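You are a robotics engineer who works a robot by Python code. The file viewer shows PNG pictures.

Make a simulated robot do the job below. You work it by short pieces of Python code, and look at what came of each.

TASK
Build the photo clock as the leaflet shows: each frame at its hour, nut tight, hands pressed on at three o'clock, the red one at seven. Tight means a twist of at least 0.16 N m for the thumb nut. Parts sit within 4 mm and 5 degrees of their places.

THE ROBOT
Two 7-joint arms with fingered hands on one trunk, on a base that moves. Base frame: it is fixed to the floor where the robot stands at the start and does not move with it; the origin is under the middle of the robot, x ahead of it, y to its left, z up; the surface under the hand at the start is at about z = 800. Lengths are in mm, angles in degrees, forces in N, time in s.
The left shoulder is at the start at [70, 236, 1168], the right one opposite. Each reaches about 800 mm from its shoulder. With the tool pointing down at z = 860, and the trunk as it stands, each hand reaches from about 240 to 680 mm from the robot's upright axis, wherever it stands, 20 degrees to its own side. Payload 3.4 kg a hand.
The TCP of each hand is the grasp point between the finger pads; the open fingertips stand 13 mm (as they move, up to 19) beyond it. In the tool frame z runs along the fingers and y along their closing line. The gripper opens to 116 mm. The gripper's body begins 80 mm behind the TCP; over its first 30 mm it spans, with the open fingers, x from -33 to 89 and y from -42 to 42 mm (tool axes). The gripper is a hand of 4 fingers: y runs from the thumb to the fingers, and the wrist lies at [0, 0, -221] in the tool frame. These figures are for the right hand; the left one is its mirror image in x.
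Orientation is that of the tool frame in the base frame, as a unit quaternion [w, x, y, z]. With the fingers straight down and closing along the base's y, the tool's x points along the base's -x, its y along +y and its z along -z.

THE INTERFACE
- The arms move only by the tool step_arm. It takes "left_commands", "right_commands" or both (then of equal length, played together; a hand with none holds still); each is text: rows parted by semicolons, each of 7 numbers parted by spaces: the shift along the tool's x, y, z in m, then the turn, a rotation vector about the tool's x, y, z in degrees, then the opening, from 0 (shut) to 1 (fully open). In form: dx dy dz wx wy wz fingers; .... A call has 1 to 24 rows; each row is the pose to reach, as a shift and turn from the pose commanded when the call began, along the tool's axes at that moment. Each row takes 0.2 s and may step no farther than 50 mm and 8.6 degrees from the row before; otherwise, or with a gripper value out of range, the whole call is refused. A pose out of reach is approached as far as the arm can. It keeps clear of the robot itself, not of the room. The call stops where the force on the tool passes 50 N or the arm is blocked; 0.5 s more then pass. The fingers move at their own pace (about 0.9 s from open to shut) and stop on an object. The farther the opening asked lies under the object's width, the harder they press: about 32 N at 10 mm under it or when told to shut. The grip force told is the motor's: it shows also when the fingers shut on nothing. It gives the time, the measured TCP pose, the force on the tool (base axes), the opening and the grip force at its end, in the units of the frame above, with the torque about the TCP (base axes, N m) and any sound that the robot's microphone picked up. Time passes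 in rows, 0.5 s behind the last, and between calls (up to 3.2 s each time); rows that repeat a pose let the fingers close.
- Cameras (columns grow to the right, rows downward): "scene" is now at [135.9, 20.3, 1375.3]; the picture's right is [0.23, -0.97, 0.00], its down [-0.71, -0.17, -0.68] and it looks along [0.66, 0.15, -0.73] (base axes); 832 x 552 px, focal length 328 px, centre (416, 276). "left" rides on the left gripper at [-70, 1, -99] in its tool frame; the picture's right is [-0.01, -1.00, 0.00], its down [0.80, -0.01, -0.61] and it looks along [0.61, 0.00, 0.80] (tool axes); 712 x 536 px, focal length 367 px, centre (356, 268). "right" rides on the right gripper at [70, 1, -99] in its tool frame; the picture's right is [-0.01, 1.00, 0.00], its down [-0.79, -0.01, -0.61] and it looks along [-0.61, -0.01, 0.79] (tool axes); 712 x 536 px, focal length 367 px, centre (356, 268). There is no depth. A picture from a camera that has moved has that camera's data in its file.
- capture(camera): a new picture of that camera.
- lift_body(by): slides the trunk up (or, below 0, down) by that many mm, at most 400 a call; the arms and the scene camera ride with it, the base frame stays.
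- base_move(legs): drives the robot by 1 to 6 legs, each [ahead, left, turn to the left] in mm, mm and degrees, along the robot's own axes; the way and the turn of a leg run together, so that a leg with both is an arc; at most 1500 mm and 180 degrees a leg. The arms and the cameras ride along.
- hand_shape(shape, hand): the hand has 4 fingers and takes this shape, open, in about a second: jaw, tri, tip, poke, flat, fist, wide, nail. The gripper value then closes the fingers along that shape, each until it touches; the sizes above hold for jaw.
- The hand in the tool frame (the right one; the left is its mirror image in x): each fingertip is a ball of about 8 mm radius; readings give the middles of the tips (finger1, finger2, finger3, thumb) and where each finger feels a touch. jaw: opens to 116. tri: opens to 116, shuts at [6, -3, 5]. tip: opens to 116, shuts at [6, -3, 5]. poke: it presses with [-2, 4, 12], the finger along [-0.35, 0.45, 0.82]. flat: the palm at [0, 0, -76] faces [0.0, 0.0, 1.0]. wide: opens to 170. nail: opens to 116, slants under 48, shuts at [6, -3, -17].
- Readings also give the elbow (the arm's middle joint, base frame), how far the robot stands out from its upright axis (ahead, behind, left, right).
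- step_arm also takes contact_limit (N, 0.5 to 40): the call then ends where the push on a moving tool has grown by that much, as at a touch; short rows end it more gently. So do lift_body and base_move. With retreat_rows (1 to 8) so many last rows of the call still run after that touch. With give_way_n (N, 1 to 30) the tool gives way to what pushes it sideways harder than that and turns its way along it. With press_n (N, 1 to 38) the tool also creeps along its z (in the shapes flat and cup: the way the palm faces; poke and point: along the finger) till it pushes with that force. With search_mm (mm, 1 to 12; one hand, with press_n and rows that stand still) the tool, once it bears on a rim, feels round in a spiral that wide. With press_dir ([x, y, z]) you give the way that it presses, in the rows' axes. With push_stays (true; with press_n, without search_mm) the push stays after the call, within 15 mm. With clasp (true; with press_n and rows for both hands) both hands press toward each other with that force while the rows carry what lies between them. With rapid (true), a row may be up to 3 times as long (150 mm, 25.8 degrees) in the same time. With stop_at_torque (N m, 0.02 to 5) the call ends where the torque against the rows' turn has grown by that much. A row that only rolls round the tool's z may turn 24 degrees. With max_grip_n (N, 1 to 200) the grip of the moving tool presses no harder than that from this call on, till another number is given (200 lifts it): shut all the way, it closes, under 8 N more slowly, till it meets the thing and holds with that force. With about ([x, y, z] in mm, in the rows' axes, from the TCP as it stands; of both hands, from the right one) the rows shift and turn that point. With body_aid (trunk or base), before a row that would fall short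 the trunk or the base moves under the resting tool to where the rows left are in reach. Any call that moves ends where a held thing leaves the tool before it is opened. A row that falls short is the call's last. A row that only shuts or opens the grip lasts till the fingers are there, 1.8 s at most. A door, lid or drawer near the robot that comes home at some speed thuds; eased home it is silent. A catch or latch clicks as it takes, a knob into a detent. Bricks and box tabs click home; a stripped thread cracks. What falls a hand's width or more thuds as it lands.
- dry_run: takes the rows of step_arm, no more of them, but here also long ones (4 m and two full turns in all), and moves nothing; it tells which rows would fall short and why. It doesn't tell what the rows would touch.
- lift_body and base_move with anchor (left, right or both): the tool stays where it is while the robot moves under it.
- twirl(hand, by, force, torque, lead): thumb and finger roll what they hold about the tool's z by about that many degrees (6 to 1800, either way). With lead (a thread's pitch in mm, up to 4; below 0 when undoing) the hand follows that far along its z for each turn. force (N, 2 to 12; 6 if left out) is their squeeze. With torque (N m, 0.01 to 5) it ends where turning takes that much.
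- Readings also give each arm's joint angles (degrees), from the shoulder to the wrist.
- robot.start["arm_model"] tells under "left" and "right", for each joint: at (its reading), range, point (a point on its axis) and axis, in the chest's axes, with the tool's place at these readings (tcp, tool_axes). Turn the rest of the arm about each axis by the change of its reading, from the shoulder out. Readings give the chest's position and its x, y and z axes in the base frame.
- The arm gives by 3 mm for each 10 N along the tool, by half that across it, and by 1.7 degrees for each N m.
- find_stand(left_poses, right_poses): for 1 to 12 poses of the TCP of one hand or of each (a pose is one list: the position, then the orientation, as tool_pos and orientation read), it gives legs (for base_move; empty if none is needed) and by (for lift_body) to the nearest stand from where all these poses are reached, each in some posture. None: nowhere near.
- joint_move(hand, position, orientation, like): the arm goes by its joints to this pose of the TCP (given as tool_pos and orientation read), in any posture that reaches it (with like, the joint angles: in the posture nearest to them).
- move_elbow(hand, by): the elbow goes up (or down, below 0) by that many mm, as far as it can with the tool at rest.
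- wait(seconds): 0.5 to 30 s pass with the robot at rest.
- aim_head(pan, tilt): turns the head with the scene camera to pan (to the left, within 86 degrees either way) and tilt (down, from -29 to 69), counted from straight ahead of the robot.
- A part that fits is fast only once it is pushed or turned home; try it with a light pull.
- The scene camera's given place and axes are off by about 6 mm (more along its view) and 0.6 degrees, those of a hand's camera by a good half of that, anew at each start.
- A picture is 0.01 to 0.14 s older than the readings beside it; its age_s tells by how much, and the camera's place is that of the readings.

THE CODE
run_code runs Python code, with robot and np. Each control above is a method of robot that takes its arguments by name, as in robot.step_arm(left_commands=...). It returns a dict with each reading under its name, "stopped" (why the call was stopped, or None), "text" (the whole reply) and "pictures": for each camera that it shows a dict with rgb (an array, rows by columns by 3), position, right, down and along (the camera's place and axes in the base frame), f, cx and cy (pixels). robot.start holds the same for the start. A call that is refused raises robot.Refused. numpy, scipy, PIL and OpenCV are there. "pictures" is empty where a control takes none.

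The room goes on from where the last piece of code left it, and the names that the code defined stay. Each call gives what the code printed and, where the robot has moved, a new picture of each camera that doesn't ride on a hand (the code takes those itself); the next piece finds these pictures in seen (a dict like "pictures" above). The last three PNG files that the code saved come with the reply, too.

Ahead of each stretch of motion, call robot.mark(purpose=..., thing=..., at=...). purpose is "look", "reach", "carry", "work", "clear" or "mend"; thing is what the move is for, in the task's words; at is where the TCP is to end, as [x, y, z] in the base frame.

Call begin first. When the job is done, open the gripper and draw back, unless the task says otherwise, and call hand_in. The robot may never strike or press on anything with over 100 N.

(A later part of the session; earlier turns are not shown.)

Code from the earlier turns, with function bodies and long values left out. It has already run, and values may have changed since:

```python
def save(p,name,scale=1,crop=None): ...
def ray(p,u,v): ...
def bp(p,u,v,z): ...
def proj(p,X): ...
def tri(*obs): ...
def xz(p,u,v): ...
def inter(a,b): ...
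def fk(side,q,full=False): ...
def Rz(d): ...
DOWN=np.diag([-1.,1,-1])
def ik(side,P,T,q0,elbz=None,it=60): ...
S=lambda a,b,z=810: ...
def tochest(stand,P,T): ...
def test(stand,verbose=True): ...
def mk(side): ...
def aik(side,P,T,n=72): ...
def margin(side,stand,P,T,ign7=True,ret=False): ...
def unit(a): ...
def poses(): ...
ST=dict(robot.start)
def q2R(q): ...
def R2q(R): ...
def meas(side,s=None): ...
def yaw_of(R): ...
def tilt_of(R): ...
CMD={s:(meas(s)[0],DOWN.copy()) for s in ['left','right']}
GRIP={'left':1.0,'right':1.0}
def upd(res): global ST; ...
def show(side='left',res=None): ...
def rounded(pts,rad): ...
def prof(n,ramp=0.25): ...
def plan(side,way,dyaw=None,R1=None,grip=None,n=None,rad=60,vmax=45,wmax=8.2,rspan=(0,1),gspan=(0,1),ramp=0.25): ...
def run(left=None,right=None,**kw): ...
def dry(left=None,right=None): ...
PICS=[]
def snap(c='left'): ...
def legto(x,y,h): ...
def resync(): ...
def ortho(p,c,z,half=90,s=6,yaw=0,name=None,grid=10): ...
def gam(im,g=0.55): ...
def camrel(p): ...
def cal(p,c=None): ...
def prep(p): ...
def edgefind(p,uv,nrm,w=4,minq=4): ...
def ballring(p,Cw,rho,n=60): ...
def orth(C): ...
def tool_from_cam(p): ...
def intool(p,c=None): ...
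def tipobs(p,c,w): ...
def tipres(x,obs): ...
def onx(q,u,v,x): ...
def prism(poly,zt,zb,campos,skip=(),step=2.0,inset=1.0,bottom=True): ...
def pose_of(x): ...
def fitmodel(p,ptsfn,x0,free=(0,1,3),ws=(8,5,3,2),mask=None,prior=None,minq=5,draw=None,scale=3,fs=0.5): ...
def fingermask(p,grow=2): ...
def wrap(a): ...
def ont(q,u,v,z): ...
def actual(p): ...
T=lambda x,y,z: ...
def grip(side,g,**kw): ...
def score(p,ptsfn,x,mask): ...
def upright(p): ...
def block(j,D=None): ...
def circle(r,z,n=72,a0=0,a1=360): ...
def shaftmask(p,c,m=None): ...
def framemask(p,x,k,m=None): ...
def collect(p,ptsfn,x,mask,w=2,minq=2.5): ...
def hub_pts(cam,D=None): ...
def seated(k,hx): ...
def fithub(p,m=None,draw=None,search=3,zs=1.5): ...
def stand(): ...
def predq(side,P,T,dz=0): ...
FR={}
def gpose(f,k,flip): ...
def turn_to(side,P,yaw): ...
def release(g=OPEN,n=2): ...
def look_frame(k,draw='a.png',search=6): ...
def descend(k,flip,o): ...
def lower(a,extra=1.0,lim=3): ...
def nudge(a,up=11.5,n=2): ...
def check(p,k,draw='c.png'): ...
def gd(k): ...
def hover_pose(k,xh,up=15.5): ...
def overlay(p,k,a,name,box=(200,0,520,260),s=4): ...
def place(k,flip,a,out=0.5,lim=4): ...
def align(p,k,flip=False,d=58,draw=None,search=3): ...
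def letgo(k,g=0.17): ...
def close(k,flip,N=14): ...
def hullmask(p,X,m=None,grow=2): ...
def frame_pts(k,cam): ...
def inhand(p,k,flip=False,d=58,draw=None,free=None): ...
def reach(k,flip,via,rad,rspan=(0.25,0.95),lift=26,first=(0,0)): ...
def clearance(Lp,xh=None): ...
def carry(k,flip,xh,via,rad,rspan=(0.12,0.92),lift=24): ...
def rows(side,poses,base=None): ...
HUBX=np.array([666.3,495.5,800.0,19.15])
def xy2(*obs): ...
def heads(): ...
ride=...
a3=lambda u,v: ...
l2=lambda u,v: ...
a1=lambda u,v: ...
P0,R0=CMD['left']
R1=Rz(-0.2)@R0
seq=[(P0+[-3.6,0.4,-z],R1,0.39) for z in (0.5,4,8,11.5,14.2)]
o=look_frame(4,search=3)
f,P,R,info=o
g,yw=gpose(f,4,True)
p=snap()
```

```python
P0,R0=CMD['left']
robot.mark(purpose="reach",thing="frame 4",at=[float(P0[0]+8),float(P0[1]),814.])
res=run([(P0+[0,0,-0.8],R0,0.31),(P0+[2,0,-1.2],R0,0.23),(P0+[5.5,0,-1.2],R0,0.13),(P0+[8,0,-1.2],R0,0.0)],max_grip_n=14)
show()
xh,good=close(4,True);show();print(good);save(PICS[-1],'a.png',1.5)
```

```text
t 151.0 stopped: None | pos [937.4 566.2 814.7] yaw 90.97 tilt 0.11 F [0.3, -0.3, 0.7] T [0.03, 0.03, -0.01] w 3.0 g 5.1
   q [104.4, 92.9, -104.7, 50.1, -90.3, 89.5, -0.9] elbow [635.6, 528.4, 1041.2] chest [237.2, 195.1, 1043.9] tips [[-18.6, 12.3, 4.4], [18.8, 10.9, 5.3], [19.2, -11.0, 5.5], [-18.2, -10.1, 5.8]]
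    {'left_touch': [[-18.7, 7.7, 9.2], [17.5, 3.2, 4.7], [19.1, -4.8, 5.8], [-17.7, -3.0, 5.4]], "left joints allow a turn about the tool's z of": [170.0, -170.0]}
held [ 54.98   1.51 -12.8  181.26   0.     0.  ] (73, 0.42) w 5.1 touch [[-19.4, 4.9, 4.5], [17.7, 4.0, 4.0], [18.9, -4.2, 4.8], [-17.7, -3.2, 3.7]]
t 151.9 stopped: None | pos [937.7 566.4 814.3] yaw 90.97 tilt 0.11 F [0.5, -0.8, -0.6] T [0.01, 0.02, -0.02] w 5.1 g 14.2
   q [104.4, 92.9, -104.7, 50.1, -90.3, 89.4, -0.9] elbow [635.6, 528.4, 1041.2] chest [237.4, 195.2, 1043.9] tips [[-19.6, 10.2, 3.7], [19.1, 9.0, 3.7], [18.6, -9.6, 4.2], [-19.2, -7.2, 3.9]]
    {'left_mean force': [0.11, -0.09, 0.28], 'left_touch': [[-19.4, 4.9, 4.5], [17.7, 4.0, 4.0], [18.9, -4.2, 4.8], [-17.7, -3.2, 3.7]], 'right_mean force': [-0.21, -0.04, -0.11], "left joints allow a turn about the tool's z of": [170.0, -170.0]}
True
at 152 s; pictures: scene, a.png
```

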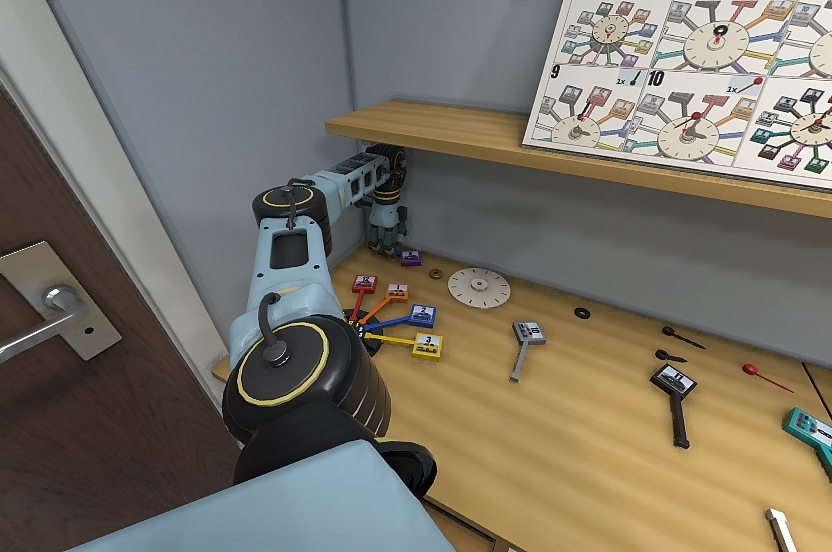

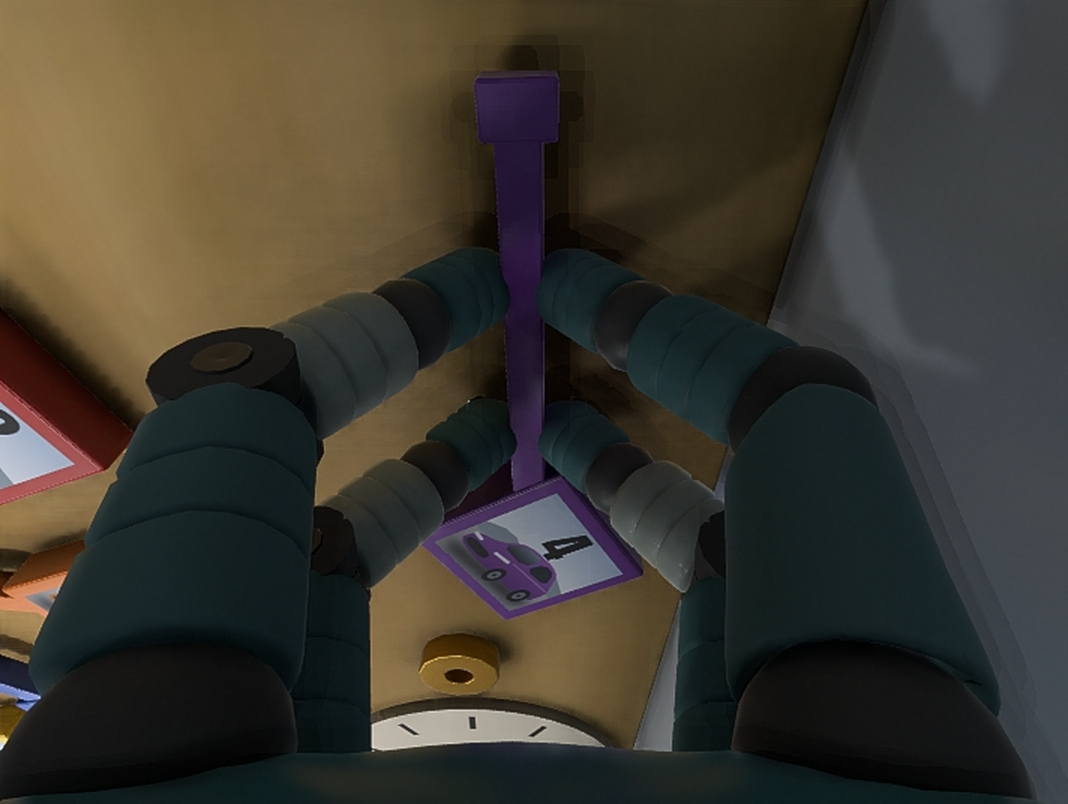

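```python
p=PICS[-1]
P0,R0=CMD['left']
robot.mark(purpose="reach",thing="frame 4",at=[float(P0[0]),float(P0[1]-2.4),814.])
res=run([(P0+[0,0,0.5],R0,0.125),(P0+[0,0,0.8],R0,0.125),(P0+[0,-2.4,0.8],R0,0.125),(P0+[0,-2.4,0.2],R0,0.125)])
show()
xh,good=close(4,True);show();print(good);save(PICS[-1],'a.png',1.5)
```

```text
t 153.8 stopped: None | pos [936.2 562.9 815.6] yaw 90.97 tilt 0.11 F [-0.2, -0.1, 0.2] T [0.02, 0.02, 0.02] w 16.4 g 0.1
   q [104.3, 93.1, -104.4, 51.0, -90.5, 89.6, -0.3] elbow [632.4, 528.2, 1041.5] chest [237.4, 195.2, 1043.9] tips [[-19.3, 14.5, 4.0], [19.1, 14.6, 4.0], [19.3, -15.0, 3.7], [-19.1, -15.9, 3.7]]
    {"left joints allow a turn about the tool's z of": [170.0, -170.0]}
held [ 57.17  -2.97 -13.6  177.63   0.     0.  ] (78, 0.27) w 7.7 touch [[-17.9, 3.2, 4.3], [19.5, 4.0, 3.9], [18.6, -4.0, 4.5], [-19.4, -4.9, 4.0]]
t 155.1 stopped: None | pos [936.3 562.8 815.5] yaw 90.97 tilt 0.11 F [0.2, 0.1, -1.3] T [0.01, 0.01, 0.03] w 7.7 g 10.1
   q [104.3, 93.1, -104.4, 50.9, -90.5, 89.6, -0.3] elbow [632.4, 528.2, 1041.5] chest [237.3, 195.2, 1043.9] tips [[-18.8, 7.8, 3.6], [19.0, 9.9, 3.7], [19.1, -9.8, 3.8], [-18.6, -11.3, 3.3]]
    {'left_mean force': [0.06, -0.04, 0.32], 'left_touch': [[-17.9, 3.2, 4.3], [19.5, 4.0, 3.9], [18.6, -4.0, 4.5], [-19.4, -4.9, 4.0]], 'right_mean force': [-0.08, 0.06, 0.19], "left joints allow a turn about the tool's z of": [170.0, -170.0]}
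True
at 155 s; pictures: scene, a.png
```

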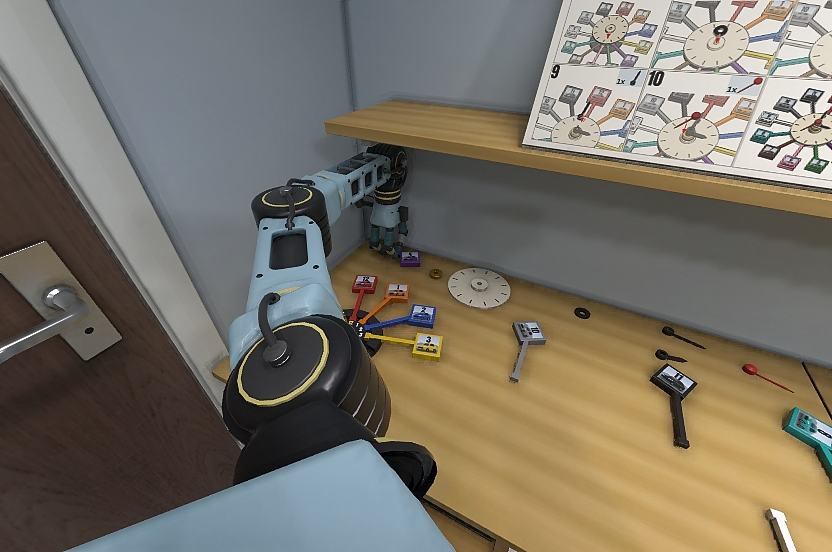

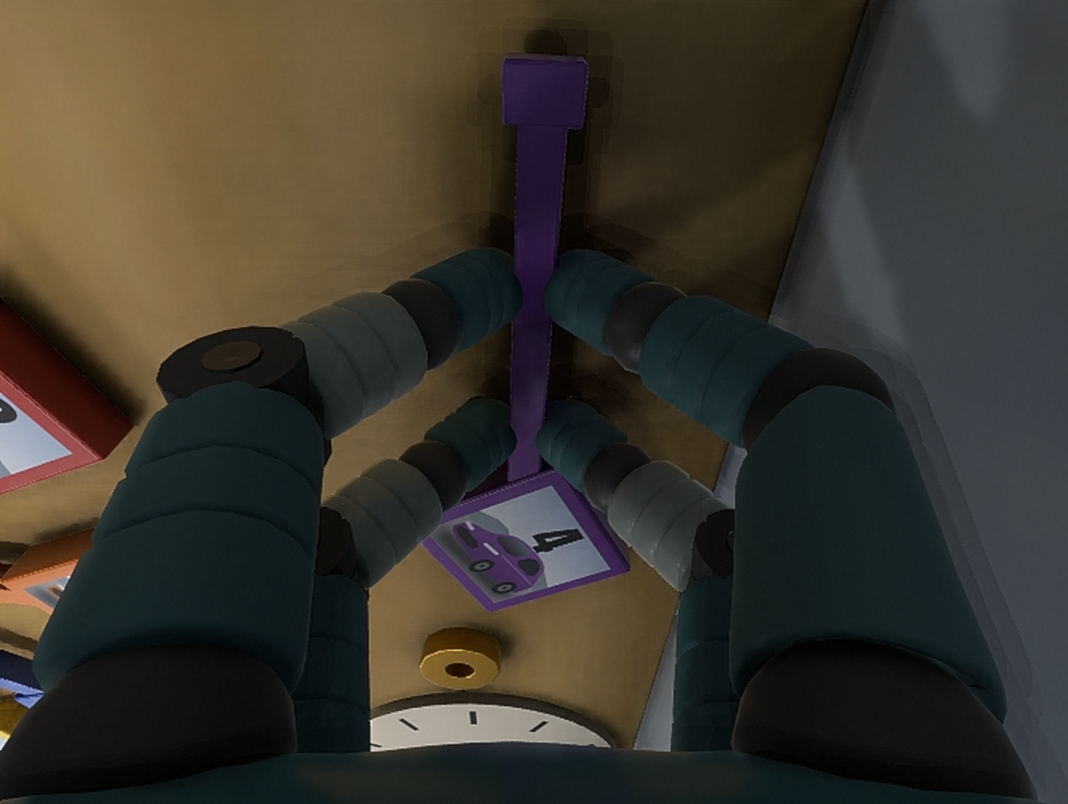

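```python
P0,R0=CMD['left'];print(P0,meas('left')[0])
Lp=plan('left',[[P0[0]-3,P0[1],831],[905,505,831],[882,462,833],[845,395,843]],rad=22,dyaw=-22,rspan=(0.45,1.0),vmax=40)
for P,R,g in Lp: print(P,round(yaw_of(R),1))
print(dry(Lp)[:600])
to=(226,2,-20.2)
print(ride(Lp[-1][0],to),predq('left',Lp[-1][0],Lp[-1][1],-10))
e=predq('left',Lp[-1][0],Lp[-1][1],-10)[1];print(ride(e,to), legto(*to))
print(hover_pose(4,xh))
print(ride(meas('right')[0],to),ST['right_elbow'],ride(ST['right_elbow'],to))
```

```text
[937.47 562.16 813.8 ] [936.3 562.8 815.5]
[932.34 556.92 827.77] 90.4
[917.09 528.44 831.  ] 90.4
[901.15 497.88 831.42] 90.4
[884.91 467.53 833.  ] 86.1
[868.46 437.47 836.66] 79.9
[852.79 409.1  840.9 ] 73.7
[845. 395. 843.] 68.4
every row is in reach
left fingertips at the last pose, as now bent (base frame): [[845.0, 416.0, 841.0], [829.0, 381.0, 841.0], [847.0, 374.0, 841.0], [863.0, 409.0, 841.0]]
[722.4 407.1 843. ] (array([ 99, 105, -93, 102, -91,  95,  17]), array([ 587,  561, 1036]))
[ 422.04  469.61 1036.  ] [np.float64(89.9), np.float64(-172.0), 21.0]
(array([648.1 , 403.74, 828.8 ]), np.float64(-278.47935678598526))
[ 431.17 -422.25  980.7 ] [-1.3, -260.6, 1073.4] [ 167.25 -508.24 1073.4 ]
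at 155 s; pictures: scene
```

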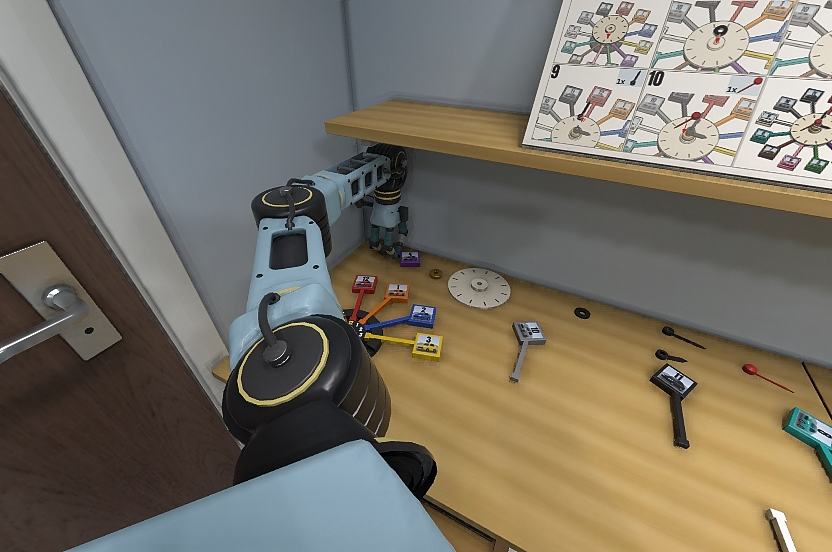

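```python
P0,R0=CMD['left']
Lp=plan('left',[[P0[0]-2,P0[1],830.5],[905,505,830.5],[882,462,833],[845,395,843]],rad=14,dyaw=-30,rspan=(0.4,1.0),vmax=32)
robot.mark(purpose="carry",thing="frame 4",at=[648.,404.,814.])
res=run(Lp);show()
p=snap();print(inhand(p,4,True,57.3));save(p,'a.png',1.2)
```

```text
t 157.4 stopped: None | pos [845.2 395.  844.9] yaw 60.67 tilt 0.16 F [-0.3, -1.0, 0.2] T [0.01, 0.0, -0.03] w 6.7 g 9.5
   q [103.7, 104.7, -96.4, 102.2, -91.9, 97.3, 9.2] elbow [589.6, 562.0, 1030.7] chest [236.4, 196.7, 1042.1] tips [[-18.8, 7.8, 3.6], [19.0, 9.9, 3.7], [19.1, -9.8, 3.8], [-18.7, -11.0, 4.4]]
    {'left_touch': [[-18.3, 2.8, 4.1], [19.0, 3.7, 4.0], [18.8, -4.5, 3.9], [-19.0, -4.8, 3.8]], "left joints allow a turn about the tool's z of": [180.0, -160.0]}
(array([ 57.18,  -2.51, -13.43, 178.44,   0.  ,   0.  ]), (73, 0.31))
at 157 s; pictures: scene, a.png
```

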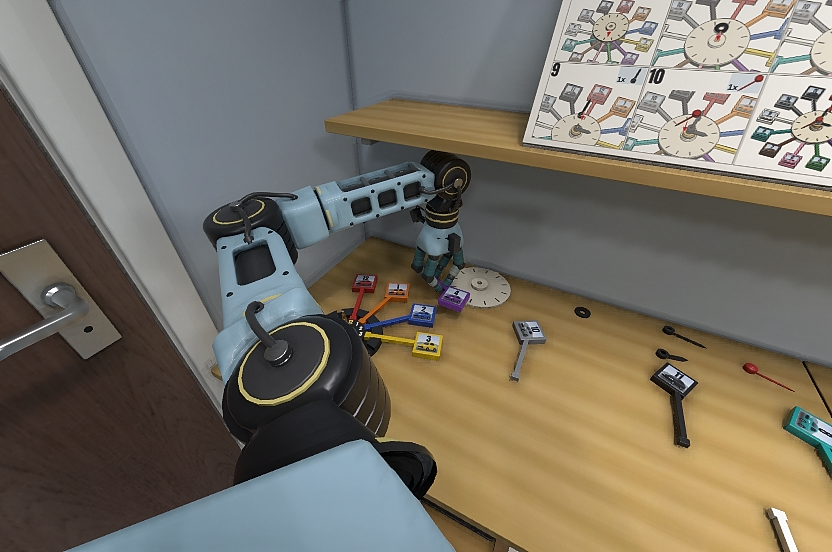

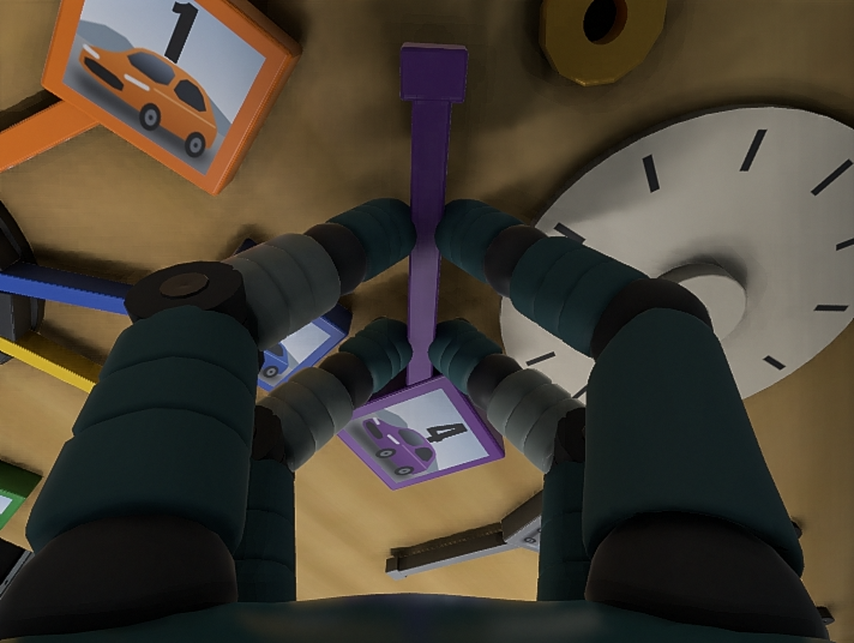

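```python
P_DIAL0=PICS[-1];print(P_DIAL0['id'])
robot.mark(purpose="carry",thing="frame 4",at=[648.,404.,814.])
res=upd(robot.base_move(legs=[[float(v) for v in legto(226,2,-20.2)]]));print(res['stopped'],ST['robot x, y, heading'])
res=upd(robot.aim_head(pan=35,tilt=58))
resync();show();print(CMD['left'][0])
p=snap();save(p,'a.png',1.2);xh,i=inhand(p,4,True,57.3);print(xh,i)
```

```text
65
None [226.2, 0.9, -20.1]
t 160.8 stopped: None | pos [722.8 405.4 843.8] yaw 81.72 tilt 0.26 F [0.0, -0.9, -0.4] T [0.0, 0.02, -0.02] w 6.9 g 9.3
   q [103.7, 104.6, -96.4, 102.1, -91.8, 97.3, 9.2] elbow [424.9, 467.4, 1030.2] chest [225.2, 0.3, 1041.9] tips [[-18.8, 7.8, 3.6], [19.0, 9.9, 3.7], [19.1, -9.8, 3.8], [-18.7, -11.0, 4.4]]
    {'left_touch': [[-18.1, 2.7, 3.8], [19.1, 3.4, 3.7], [19.2, -4.2, 2.8], [-19.0, -4.7, 3.9]]}
[722.8 405.4 843.8]
[ 57.29  -2.47 -13.35 178.18   0.     0.  ] (77, 0.23)
at 161 s; pictures: scene, a.png
```

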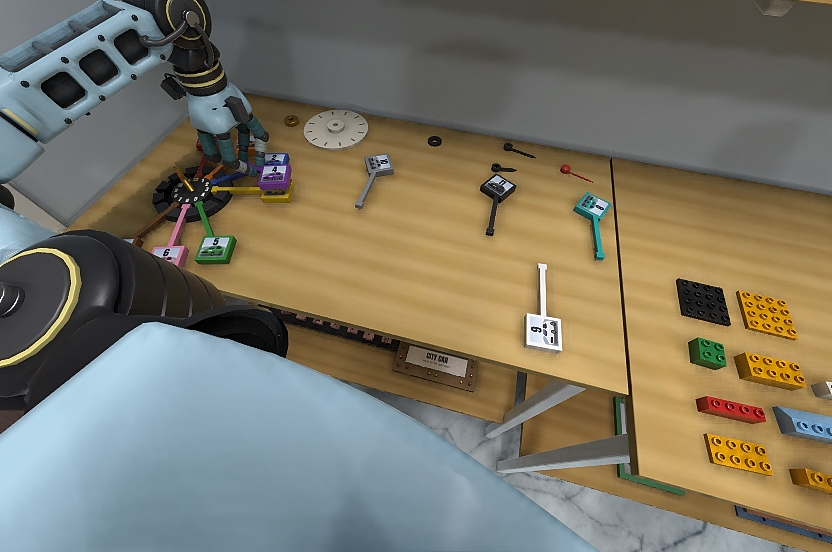

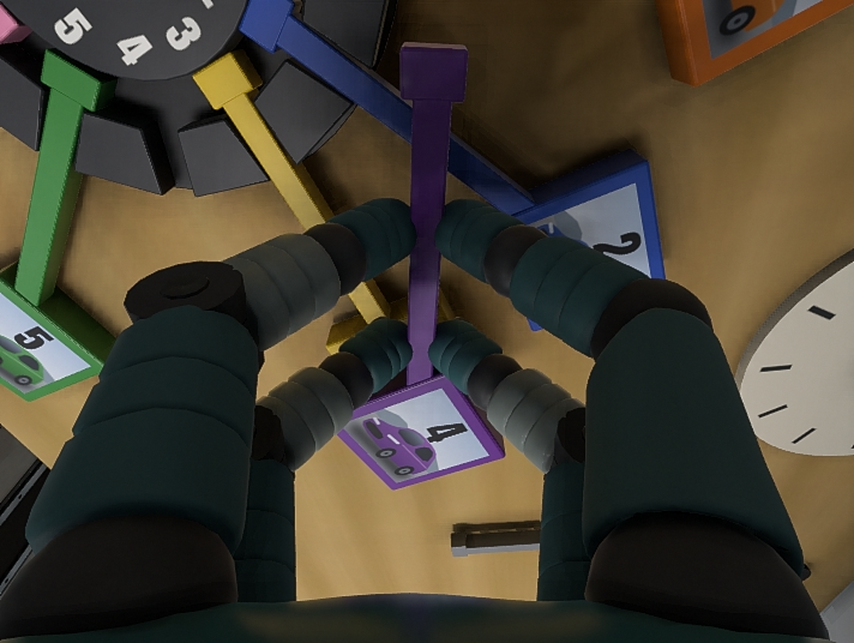

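```python
P,yw=hover_pose(4,xh);P0,R0=CMD['left'];dy=wrap(yw-yaw_of(R0));print(P,dy)
Lp=plan('left',[[P[0]+12,P[1],838],P],dyaw=dy,rad=15,vmax=30)
print(len(Lp),dry(Lp).split('\n')[0],clearance(Lp,xh))
robot.mark(purpose="carry",thing="frame 4",at=[*P[:2].tolist(),814.])
run(Lp);show();p=snap();a=align(p,4,True,gd(4),search=4.5)
overlay(p,4,a,'e.png',(130,0,590,230),3)
```

```text
[648.03 403.65 828.8 ] -0.7527534798078932
4 every row is in reach ('shaft 31 shelf 43 ymax 495', np.float64(31.07291357820482))
t 162.3 stopped: None | pos [649.2 403.  828. ] yaw 81.24 tilt 0.11 F [0.1, 0.9, -0.1] T [0.03, 0.03, 0.0] w 7.0 g 10.2
   q [102.6, 120.2, -96.1, 118.7, -93.2, 97.1, 9.8] elbow [352.9, 472.2, 1014.6] chest [224.9, 0.3, 1041.7] tips [[-18.8, 7.8, 3.6], [19.0, 9.9, 3.7], [19.1, -9.8, 3.8], [-19.2, -10.5, 3.5]]
    {'left_touch': [[-18.3, 3.5, 3.9], [19.0, 4.5, 4.2], [18.5, -3.7, 3.1], [-18.7, -4.6, 3.3]], "left joints allow a turn about the tool's z of": [180.0, -160.0]}
held [ 57.28  -2.36 -13.17 178.22   0.     0.  ] (75, 0.31) hub [666.06 496.09 798.55  19.2 ] (free yaw 19.36) (73, 0.25) 
  off: radial -0.30 side 1.73 high 17.83 yaw 0.27 pitch -0.09 tool [649.98 404.64 829.49] dP [ -1.94   0.07 -17.83]
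at 162 s; pictures: scene, e.png
```

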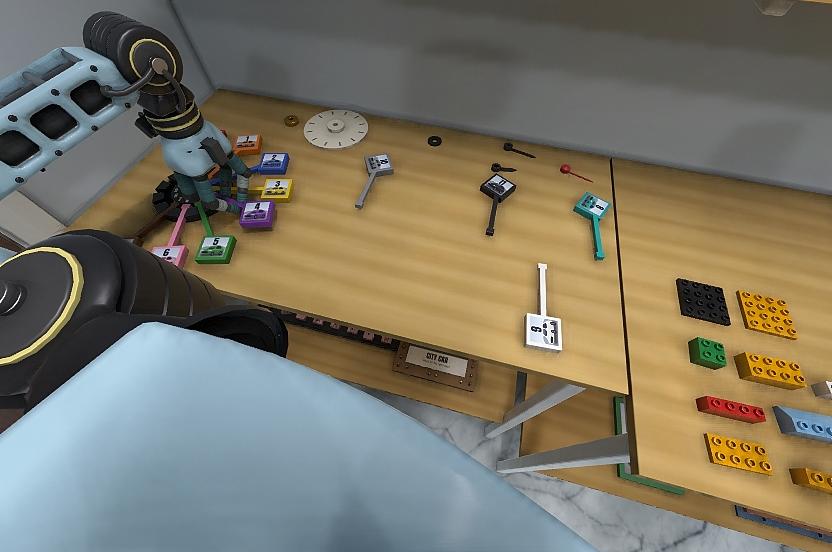

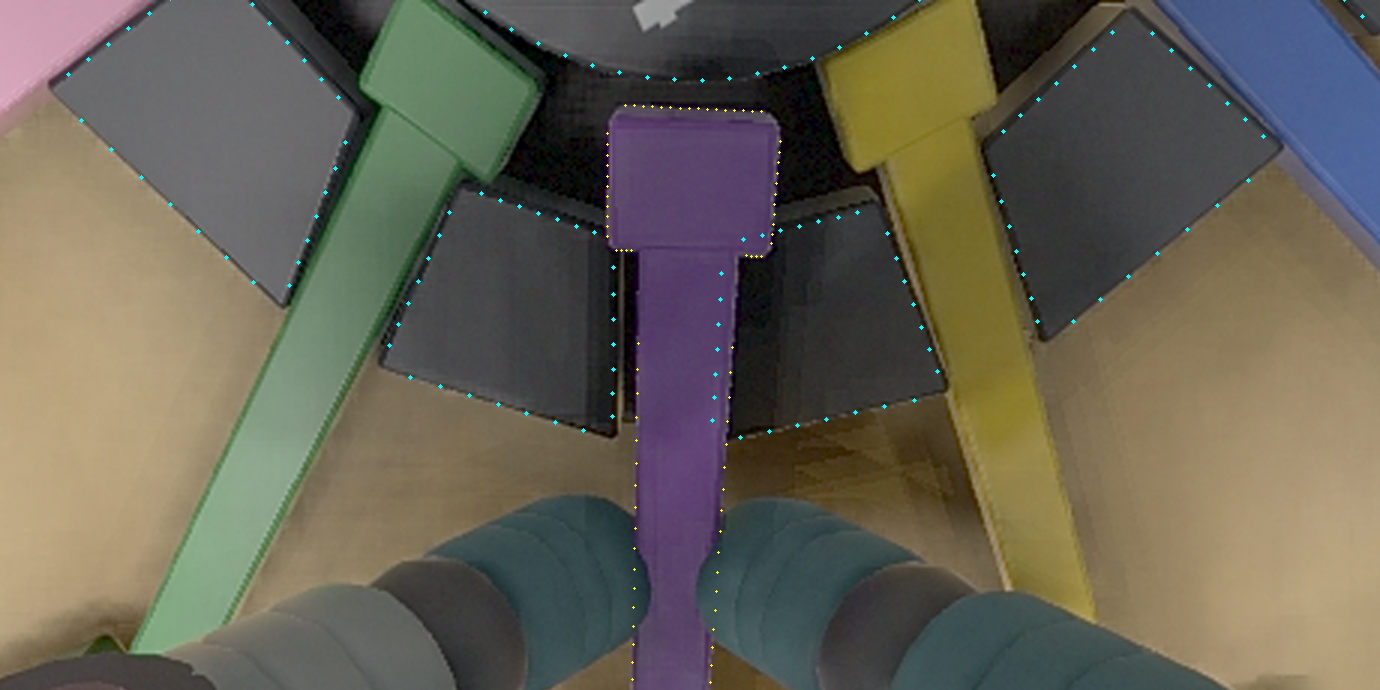

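```python
b=place(4,True,a,out=-0.2)
```

```text
STOPPED stopped in row 7 (left hand): the force on the tool changed by as much as was asked; the commanded pose now lies on the row's line, as far along as the tool got
t 164.7 stopped: stopped in row 7 (left hand): the force on the tool changed by as much as was asked; the commanded pose now lies on the row's line, as far along as the tool got | pos [646.5 402.4 812.9] yaw 80.76 tilt 0.16 F [0.5, 1.0, 1.7] T [-0.05, 0.0, -0.03] w 7.7 g 12.8
   q [101.3, 120.9, -98.1, 119.1, -94.1, 94.3, 9.1] elbow [348.4, 471.8, 1014.9] chest [224.8, 0.3, 1041.7] tips [[-18.8, 7.8, 3.6], [18.6, 9.0, 3.7], [19.1, -9.8, 3.8], [-18.5, -10.5, 3.0]]
    {'left_touch': [[-18.1, 3.5, 3.3], [18.5, 4.1, 4.0], [19.5, -4.4, 3.6], [-19.1, -5.6, 3.0]], "left joints allow a turn about the tool's z of": [180.0, -160.0], 'stopped in row 7 (left hand)': "the force on the tool changed by as much as was asked; the commanded pose now lies on the row's line, as far along as the tool got"}
held [ 56.31  -2.56 -12.88 178.     0.     0.  ] (70, 0.29) hub [665.48 494.8  799.11  19.17] (free yaw 19.24) (77, 0.23) 
  off: radial 1.41 side -0.40 high 2.87 yaw -0.48 pitch -0.06 tool [646.63 403.13 814.82] dP [ 0.98  1.25 -2.87]
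at 165 s; pictures: scene, e.png
```

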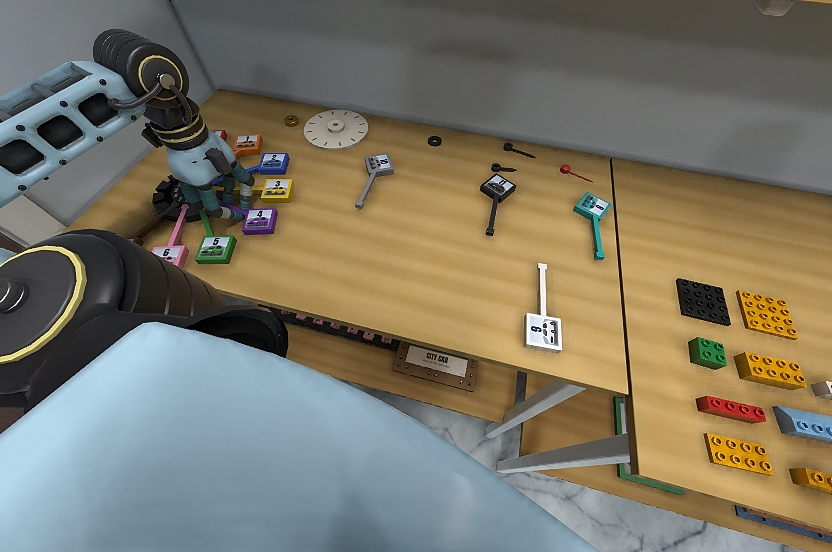

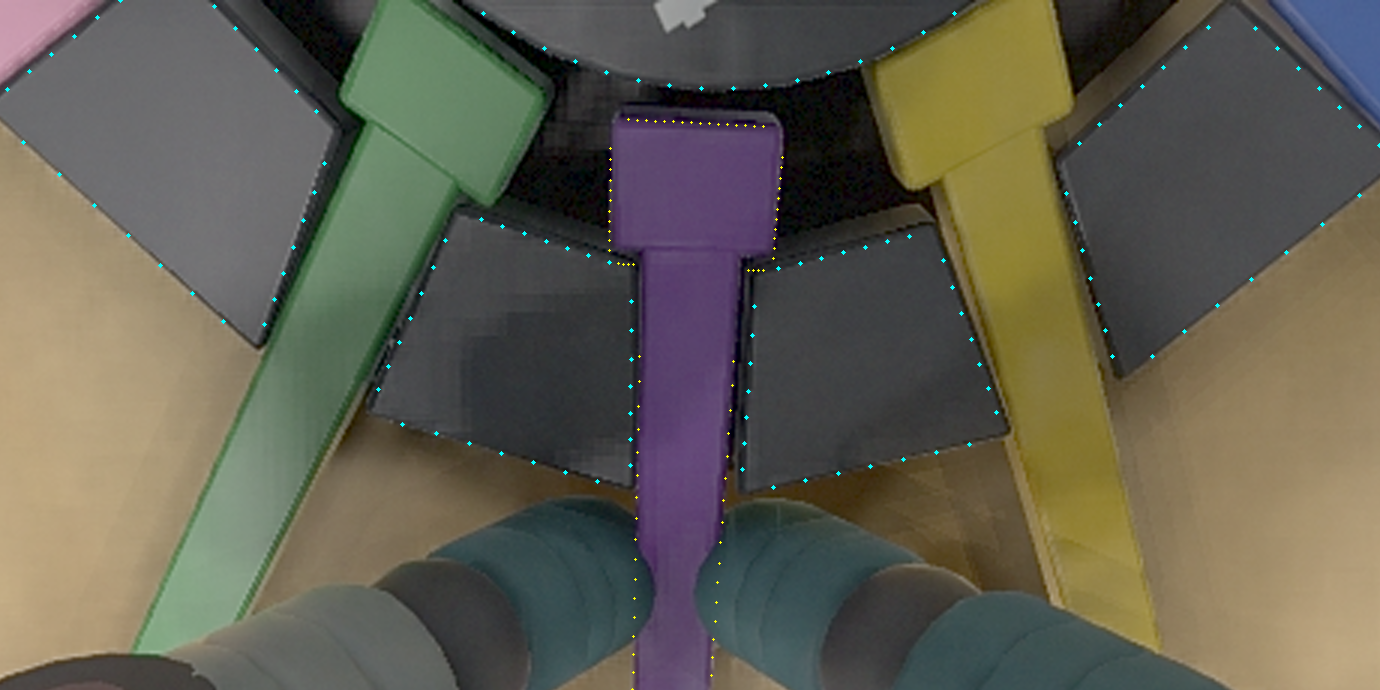

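```python
letgo(4);show();p=snap();e,x,hx=check(p,4);print(HUBX)
```

```text
released w 19.8 [[-19.0, 18.6, 4.8], [19.2, 17.6, 4.9], [19.2, -17.3, 4.1], [-18.6, -17.9, 5.2]] None
t 165.9 stopped: None | pos [646.3 402.1 813.4] yaw 80.76 tilt 0.11 F [0.8, 0.2, 1.0] T [0.0, -0.01, 0.01] w 19.8 g 0.1
   q [101.3, 120.9, -98.0, 119.2, -94.1, 94.4, 9.2] elbow [348.4, 471.8, 1014.9] chest [224.8, 0.3, 1041.7] tips [[-19.0, 18.6, 4.8], [19.2, 17.6, 4.9], [19.2, -17.3, 4.1], [-18.6, -17.9, 5.2]]
    {"left joints allow a turn about the tool's z of": [180.0, -160.0]}
frame 4 tip off (radial, side, high) [ 0.77 -0.18  0.49] yaw -0.62 pitch -0.85 (226, 0.33) hub [665.38 494.93 799.26  19.28] (73, 0.28)
[666.3  495.5  800.    19.15]
at 166 s; pictures: scene, c.png
```

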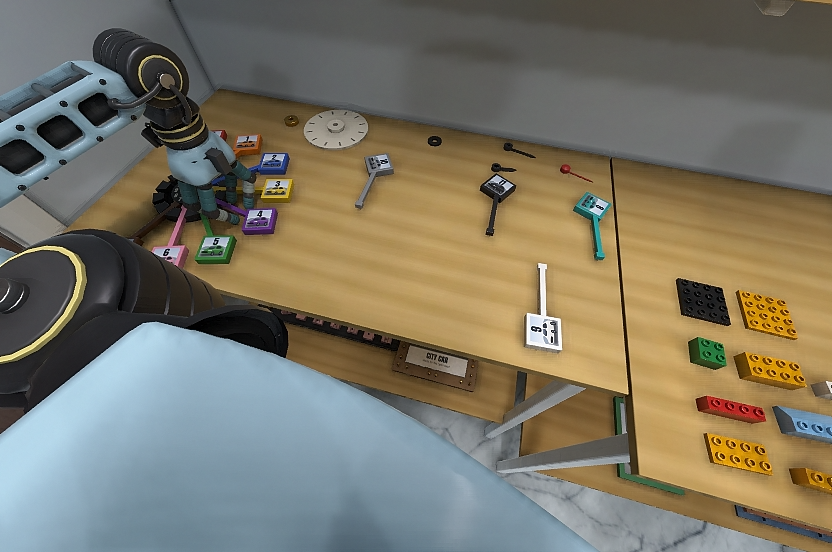

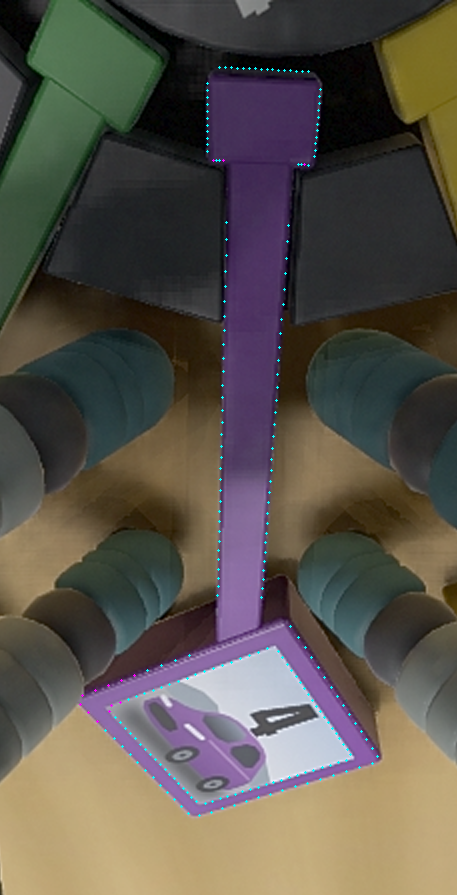

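```python
print(FR[8],predq('left',gpose(FR[8],8,False)[0],Rz(FR[8][3])@DOWN,-20),predq('left',np.r_[seated(8,HUBX)[:2]+unit(HUBX[3]-240)*57.3,814],Rz(HUBX[3]-240)@DOWN,-20))
o=reach(8,False,lambda g:[(690,150,850),(g[0]-4,g[1]+35,842)],40,rspan=(0.12,0.92))
```

```text
[ 707.39 -210.73  800.      4.2 ] (array([  84,   -6,  -77,   39, -105,   94,  -22]), array([ 602,   54, 1021])) (array([ 96, 130, -93,  98, -94,  92,  37]), array([ 303,  465, 1024]))
turn -76.5 17 every row is in reach
t 169.9 stopped: None | pos [ 765.5 -208.3  832.5] yaw 4.24 tilt 0.16 F [-0.3, -0.2, 0.5] T [0.02, -0.02, -0.03] w 19.6 g 0.0
   q [93.4, -6.1, -94.1, 37.6, -84.2, 89.7, -22.1] elbow [599.9, 54.6, 1054.4] chest [226.9, -2.3, 1040.3] tips [[-19.0, 18.6, 4.8], [19.2, 17.6, 4.9], [19.2, -17.3, 4.1], [-18.6, -17.9, 5.2]]
    {"left joints allow a turn about the tool's z of": [150.0, -190.0]}
frame 8 [ 708.97 -212.06  799.77    4.28] (164, 0.25) moved [ 1.58 -1.33 -0.23  0.08] tool [ 765.68 -208.2   833.52] yaw 4.31 cmd [ 764.54 -206.53  831.  ]
at 170 s; pictures: scene, a.png
```

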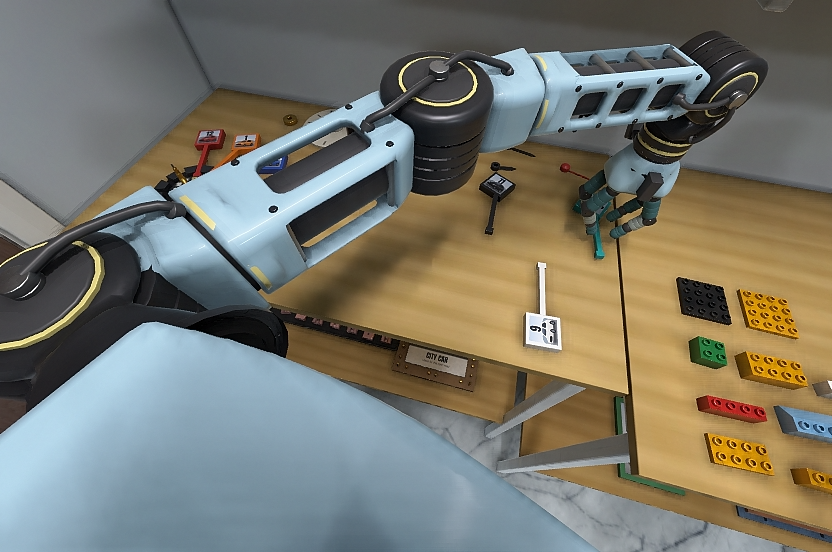

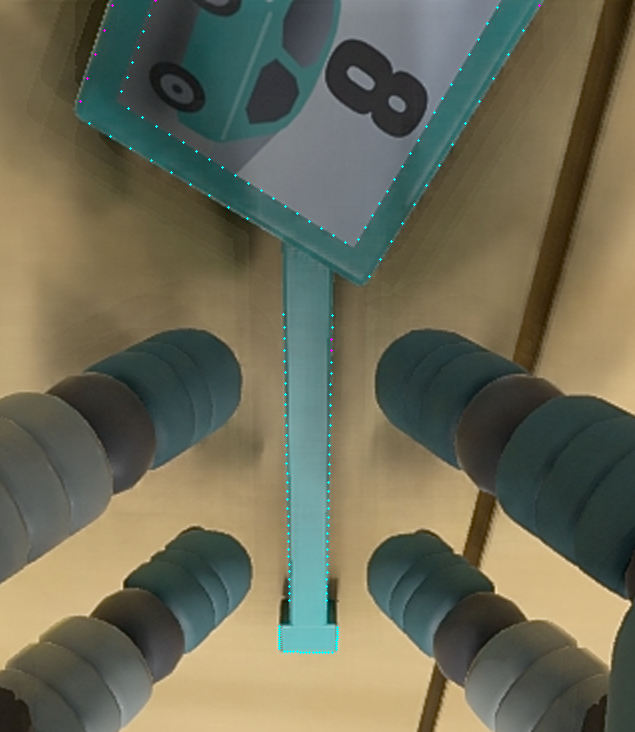

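```python
ok=descend(8,False,o);print(ok);show()
if ok:
    xh,good=close(8,False);print(good)
```

```text
frame 8 [ 708.51 -212.77  799.45    4.25] (168, 0.32) moved [-0.46 -0.72 -0.31 -0.03] tool [ 764.5  -209.72  813.49] yaw 4.32 cmd [ 764.97 -206.12  811.25]
  grasp off (along, side, up) [-1.24 -1.1   0.03] yaw 0.0731598160023168
True
t 171.4 stopped: None | pos [ 764.7 -208.4  815. ] yaw 4.24 tilt 0.36 F [-0.3, 0.1, 1.3] T [0.01, 0.0, 0.0] w 19.6 g 0.0
   q [91.5, -6.1, -94.9, 38.0, -84.9, 87.7, -21.8] elbow [608.0, 55.0, 1043.3] chest [226.7, -2.3, 1040.4] tips [[-19.0, 18.6, 4.8], [19.2, 17.6, 4.9], [19.2, -17.3, 4.1], [-19.4, -17.4, 4.2]]
    {'left_touch': [None, [17.8, 20.5, 13.9], None, [-19.6, -19.0, 12.6]], "left joints allow a turn about the tool's z of": [150.0, -190.0]}
held [-55.73  -2.8  -14.19   3.24  -0.14   0.63] (142, 0.22) w 1.7 touch [[-18.9, 4.7, 4.8], [18.1, 6.5, 9.1], [19.3, -4.8, 5.3], [-18.7, -7.3, 11.6]]
True
at 172 s; pictures: scene
```

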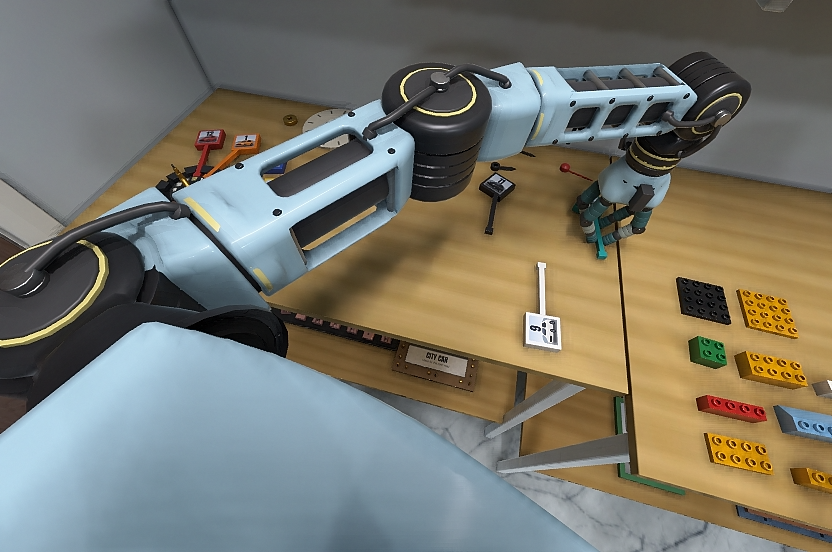

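```python
show();p=snap();print(inhand(p,8,False,57.3,draw='a.png'))
```

```text
t 172.3 stopped: None | pos [ 764.1 -209.2  815.1] yaw 4.36 tilt 0.36 F [0.2, -0.6, 3.5] T [-0.02, -0.06, -0.02] w 1.7 g 6.0
   q [91.6, -6.0, -94.8, 38.1, -85.0, 87.6, -21.8] elbow [608.5, 54.1, 1045.8] chest [226.4, -2.5, 1040.4] tips [[-19.3, 11.8, 4.6], [18.8, 10.4, 5.0], [18.6, -12.4, 5.4], [-19.0, -8.2, 5.7]]
    {'left_mean force': [0.13, -0.55, 2.15], 'left_touch': [[-18.9, 4.7, 4.8], [18.1, 6.5, 9.1], [19.3, -4.8, 5.3], [-18.7, -7.3, 11.6]], 'right_mean force': [0.29, 0.16, -0.14], "left joints allow a turn about the tool's z of": [150.0, -190.0]}
(array([-55.71,  -2.83, -14.18,   3.23,  -0.17,   0.48]), (142, 0.23))
at 172 s; pictures: a.png
```

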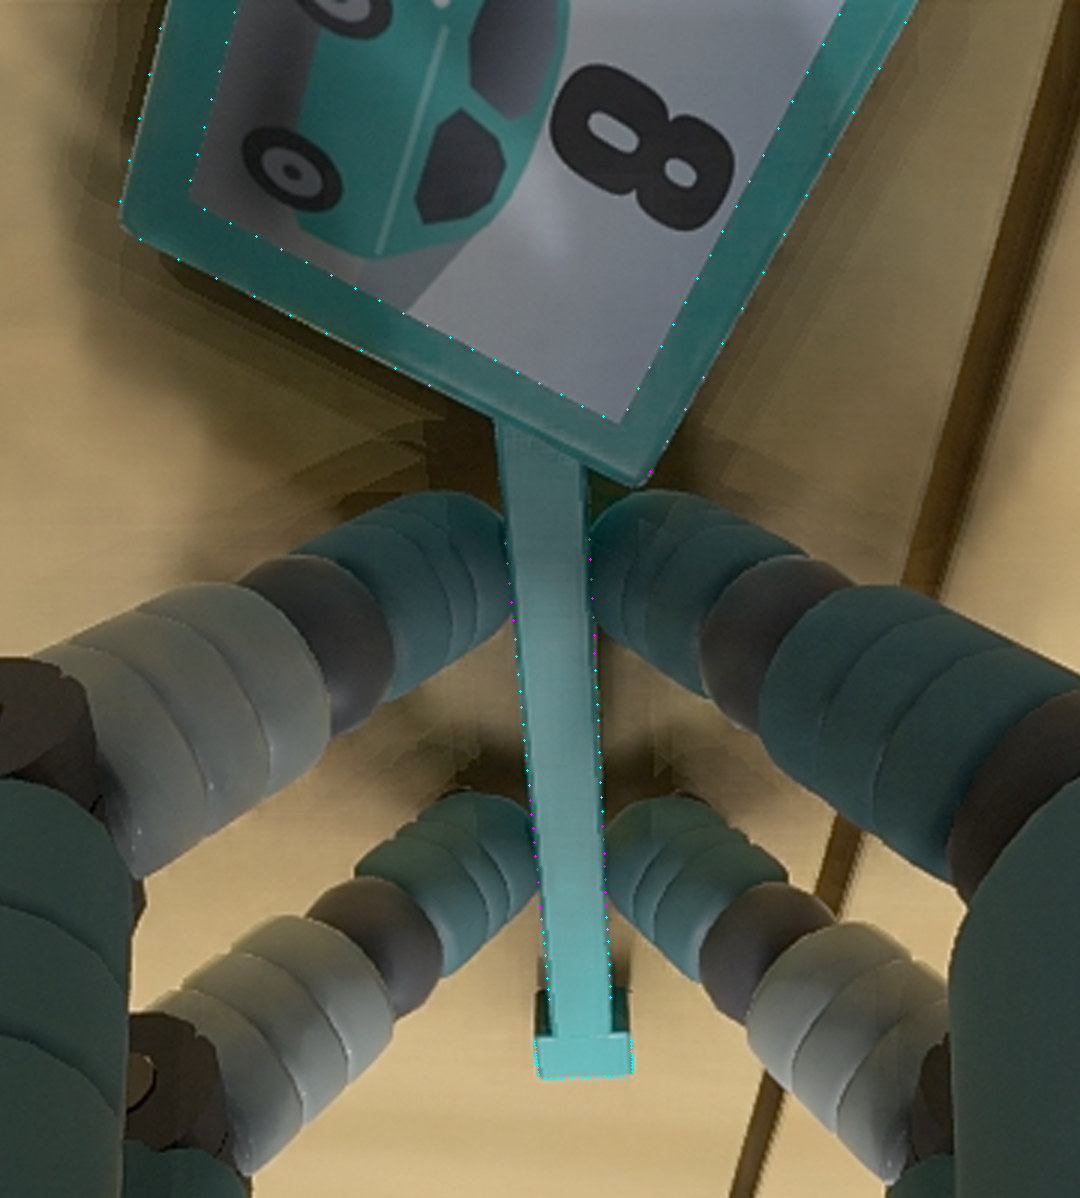

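```python
xh0=xh.copy();xh0[1]=-0.6;xh0[3]=0.8
a=carry(8,False,xh0,lambda P:[(720,-120,850),(570,330,852),(P[0]-22,P[1]-45,845)],60)
```

```text
turn 134.2 23 every row is in reach shaft 28 shelf 19 ymax 644
t 176.6 stopped: None | pos [599.3 250.2 852.6] yaw 85.38 tilt 0.34 F [0.9, 0.5, -0.8] T [-0.01, 0.01, 0.0] w 3.5 g 14.4
   q [103.2, 111.2, -93.0, 143.6, -84.9, 99.3, 48.3] elbow [393.2, 471.5, 1023.7] chest [225.3, 0.3, 1040.0] tips [[-18.8, 10.4, 3.8], [19.3, 9.4, 3.7], [18.9, -10.0, 4.3], [-19.8, -7.6, 4.3]]
    {'left_touch': [[-19.1, 5.1, 4.1], [17.9, 2.4, 4.4], [18.6, -4.7, 4.3], [-17.7, -3.0, 4.0]], 'left hand out of reach, approached as far as the arm can': 'row 14 (row 14: joint 4 at its end (1 is at the shoulder); short by 11.0 mm and 2.0 degrees)', "left joints allow a turn about the tool's z of": [220.0, -120.0]}
held [-55.45  -2.56 -12.95   2.87   0.34  -0.21] (131, 0.12) hub [661.8  491.   800.    17.65] (free yaw 17.65) (0, 0.0) 
  off: radial -192.70 side 249.15 high 38.96 yaw -49.30 pitch -0.49 tool [598.15 250.3  851.91] dP [ -3.48 301.94 -38.96]
at 177 s; pictures: scene, e.png
```

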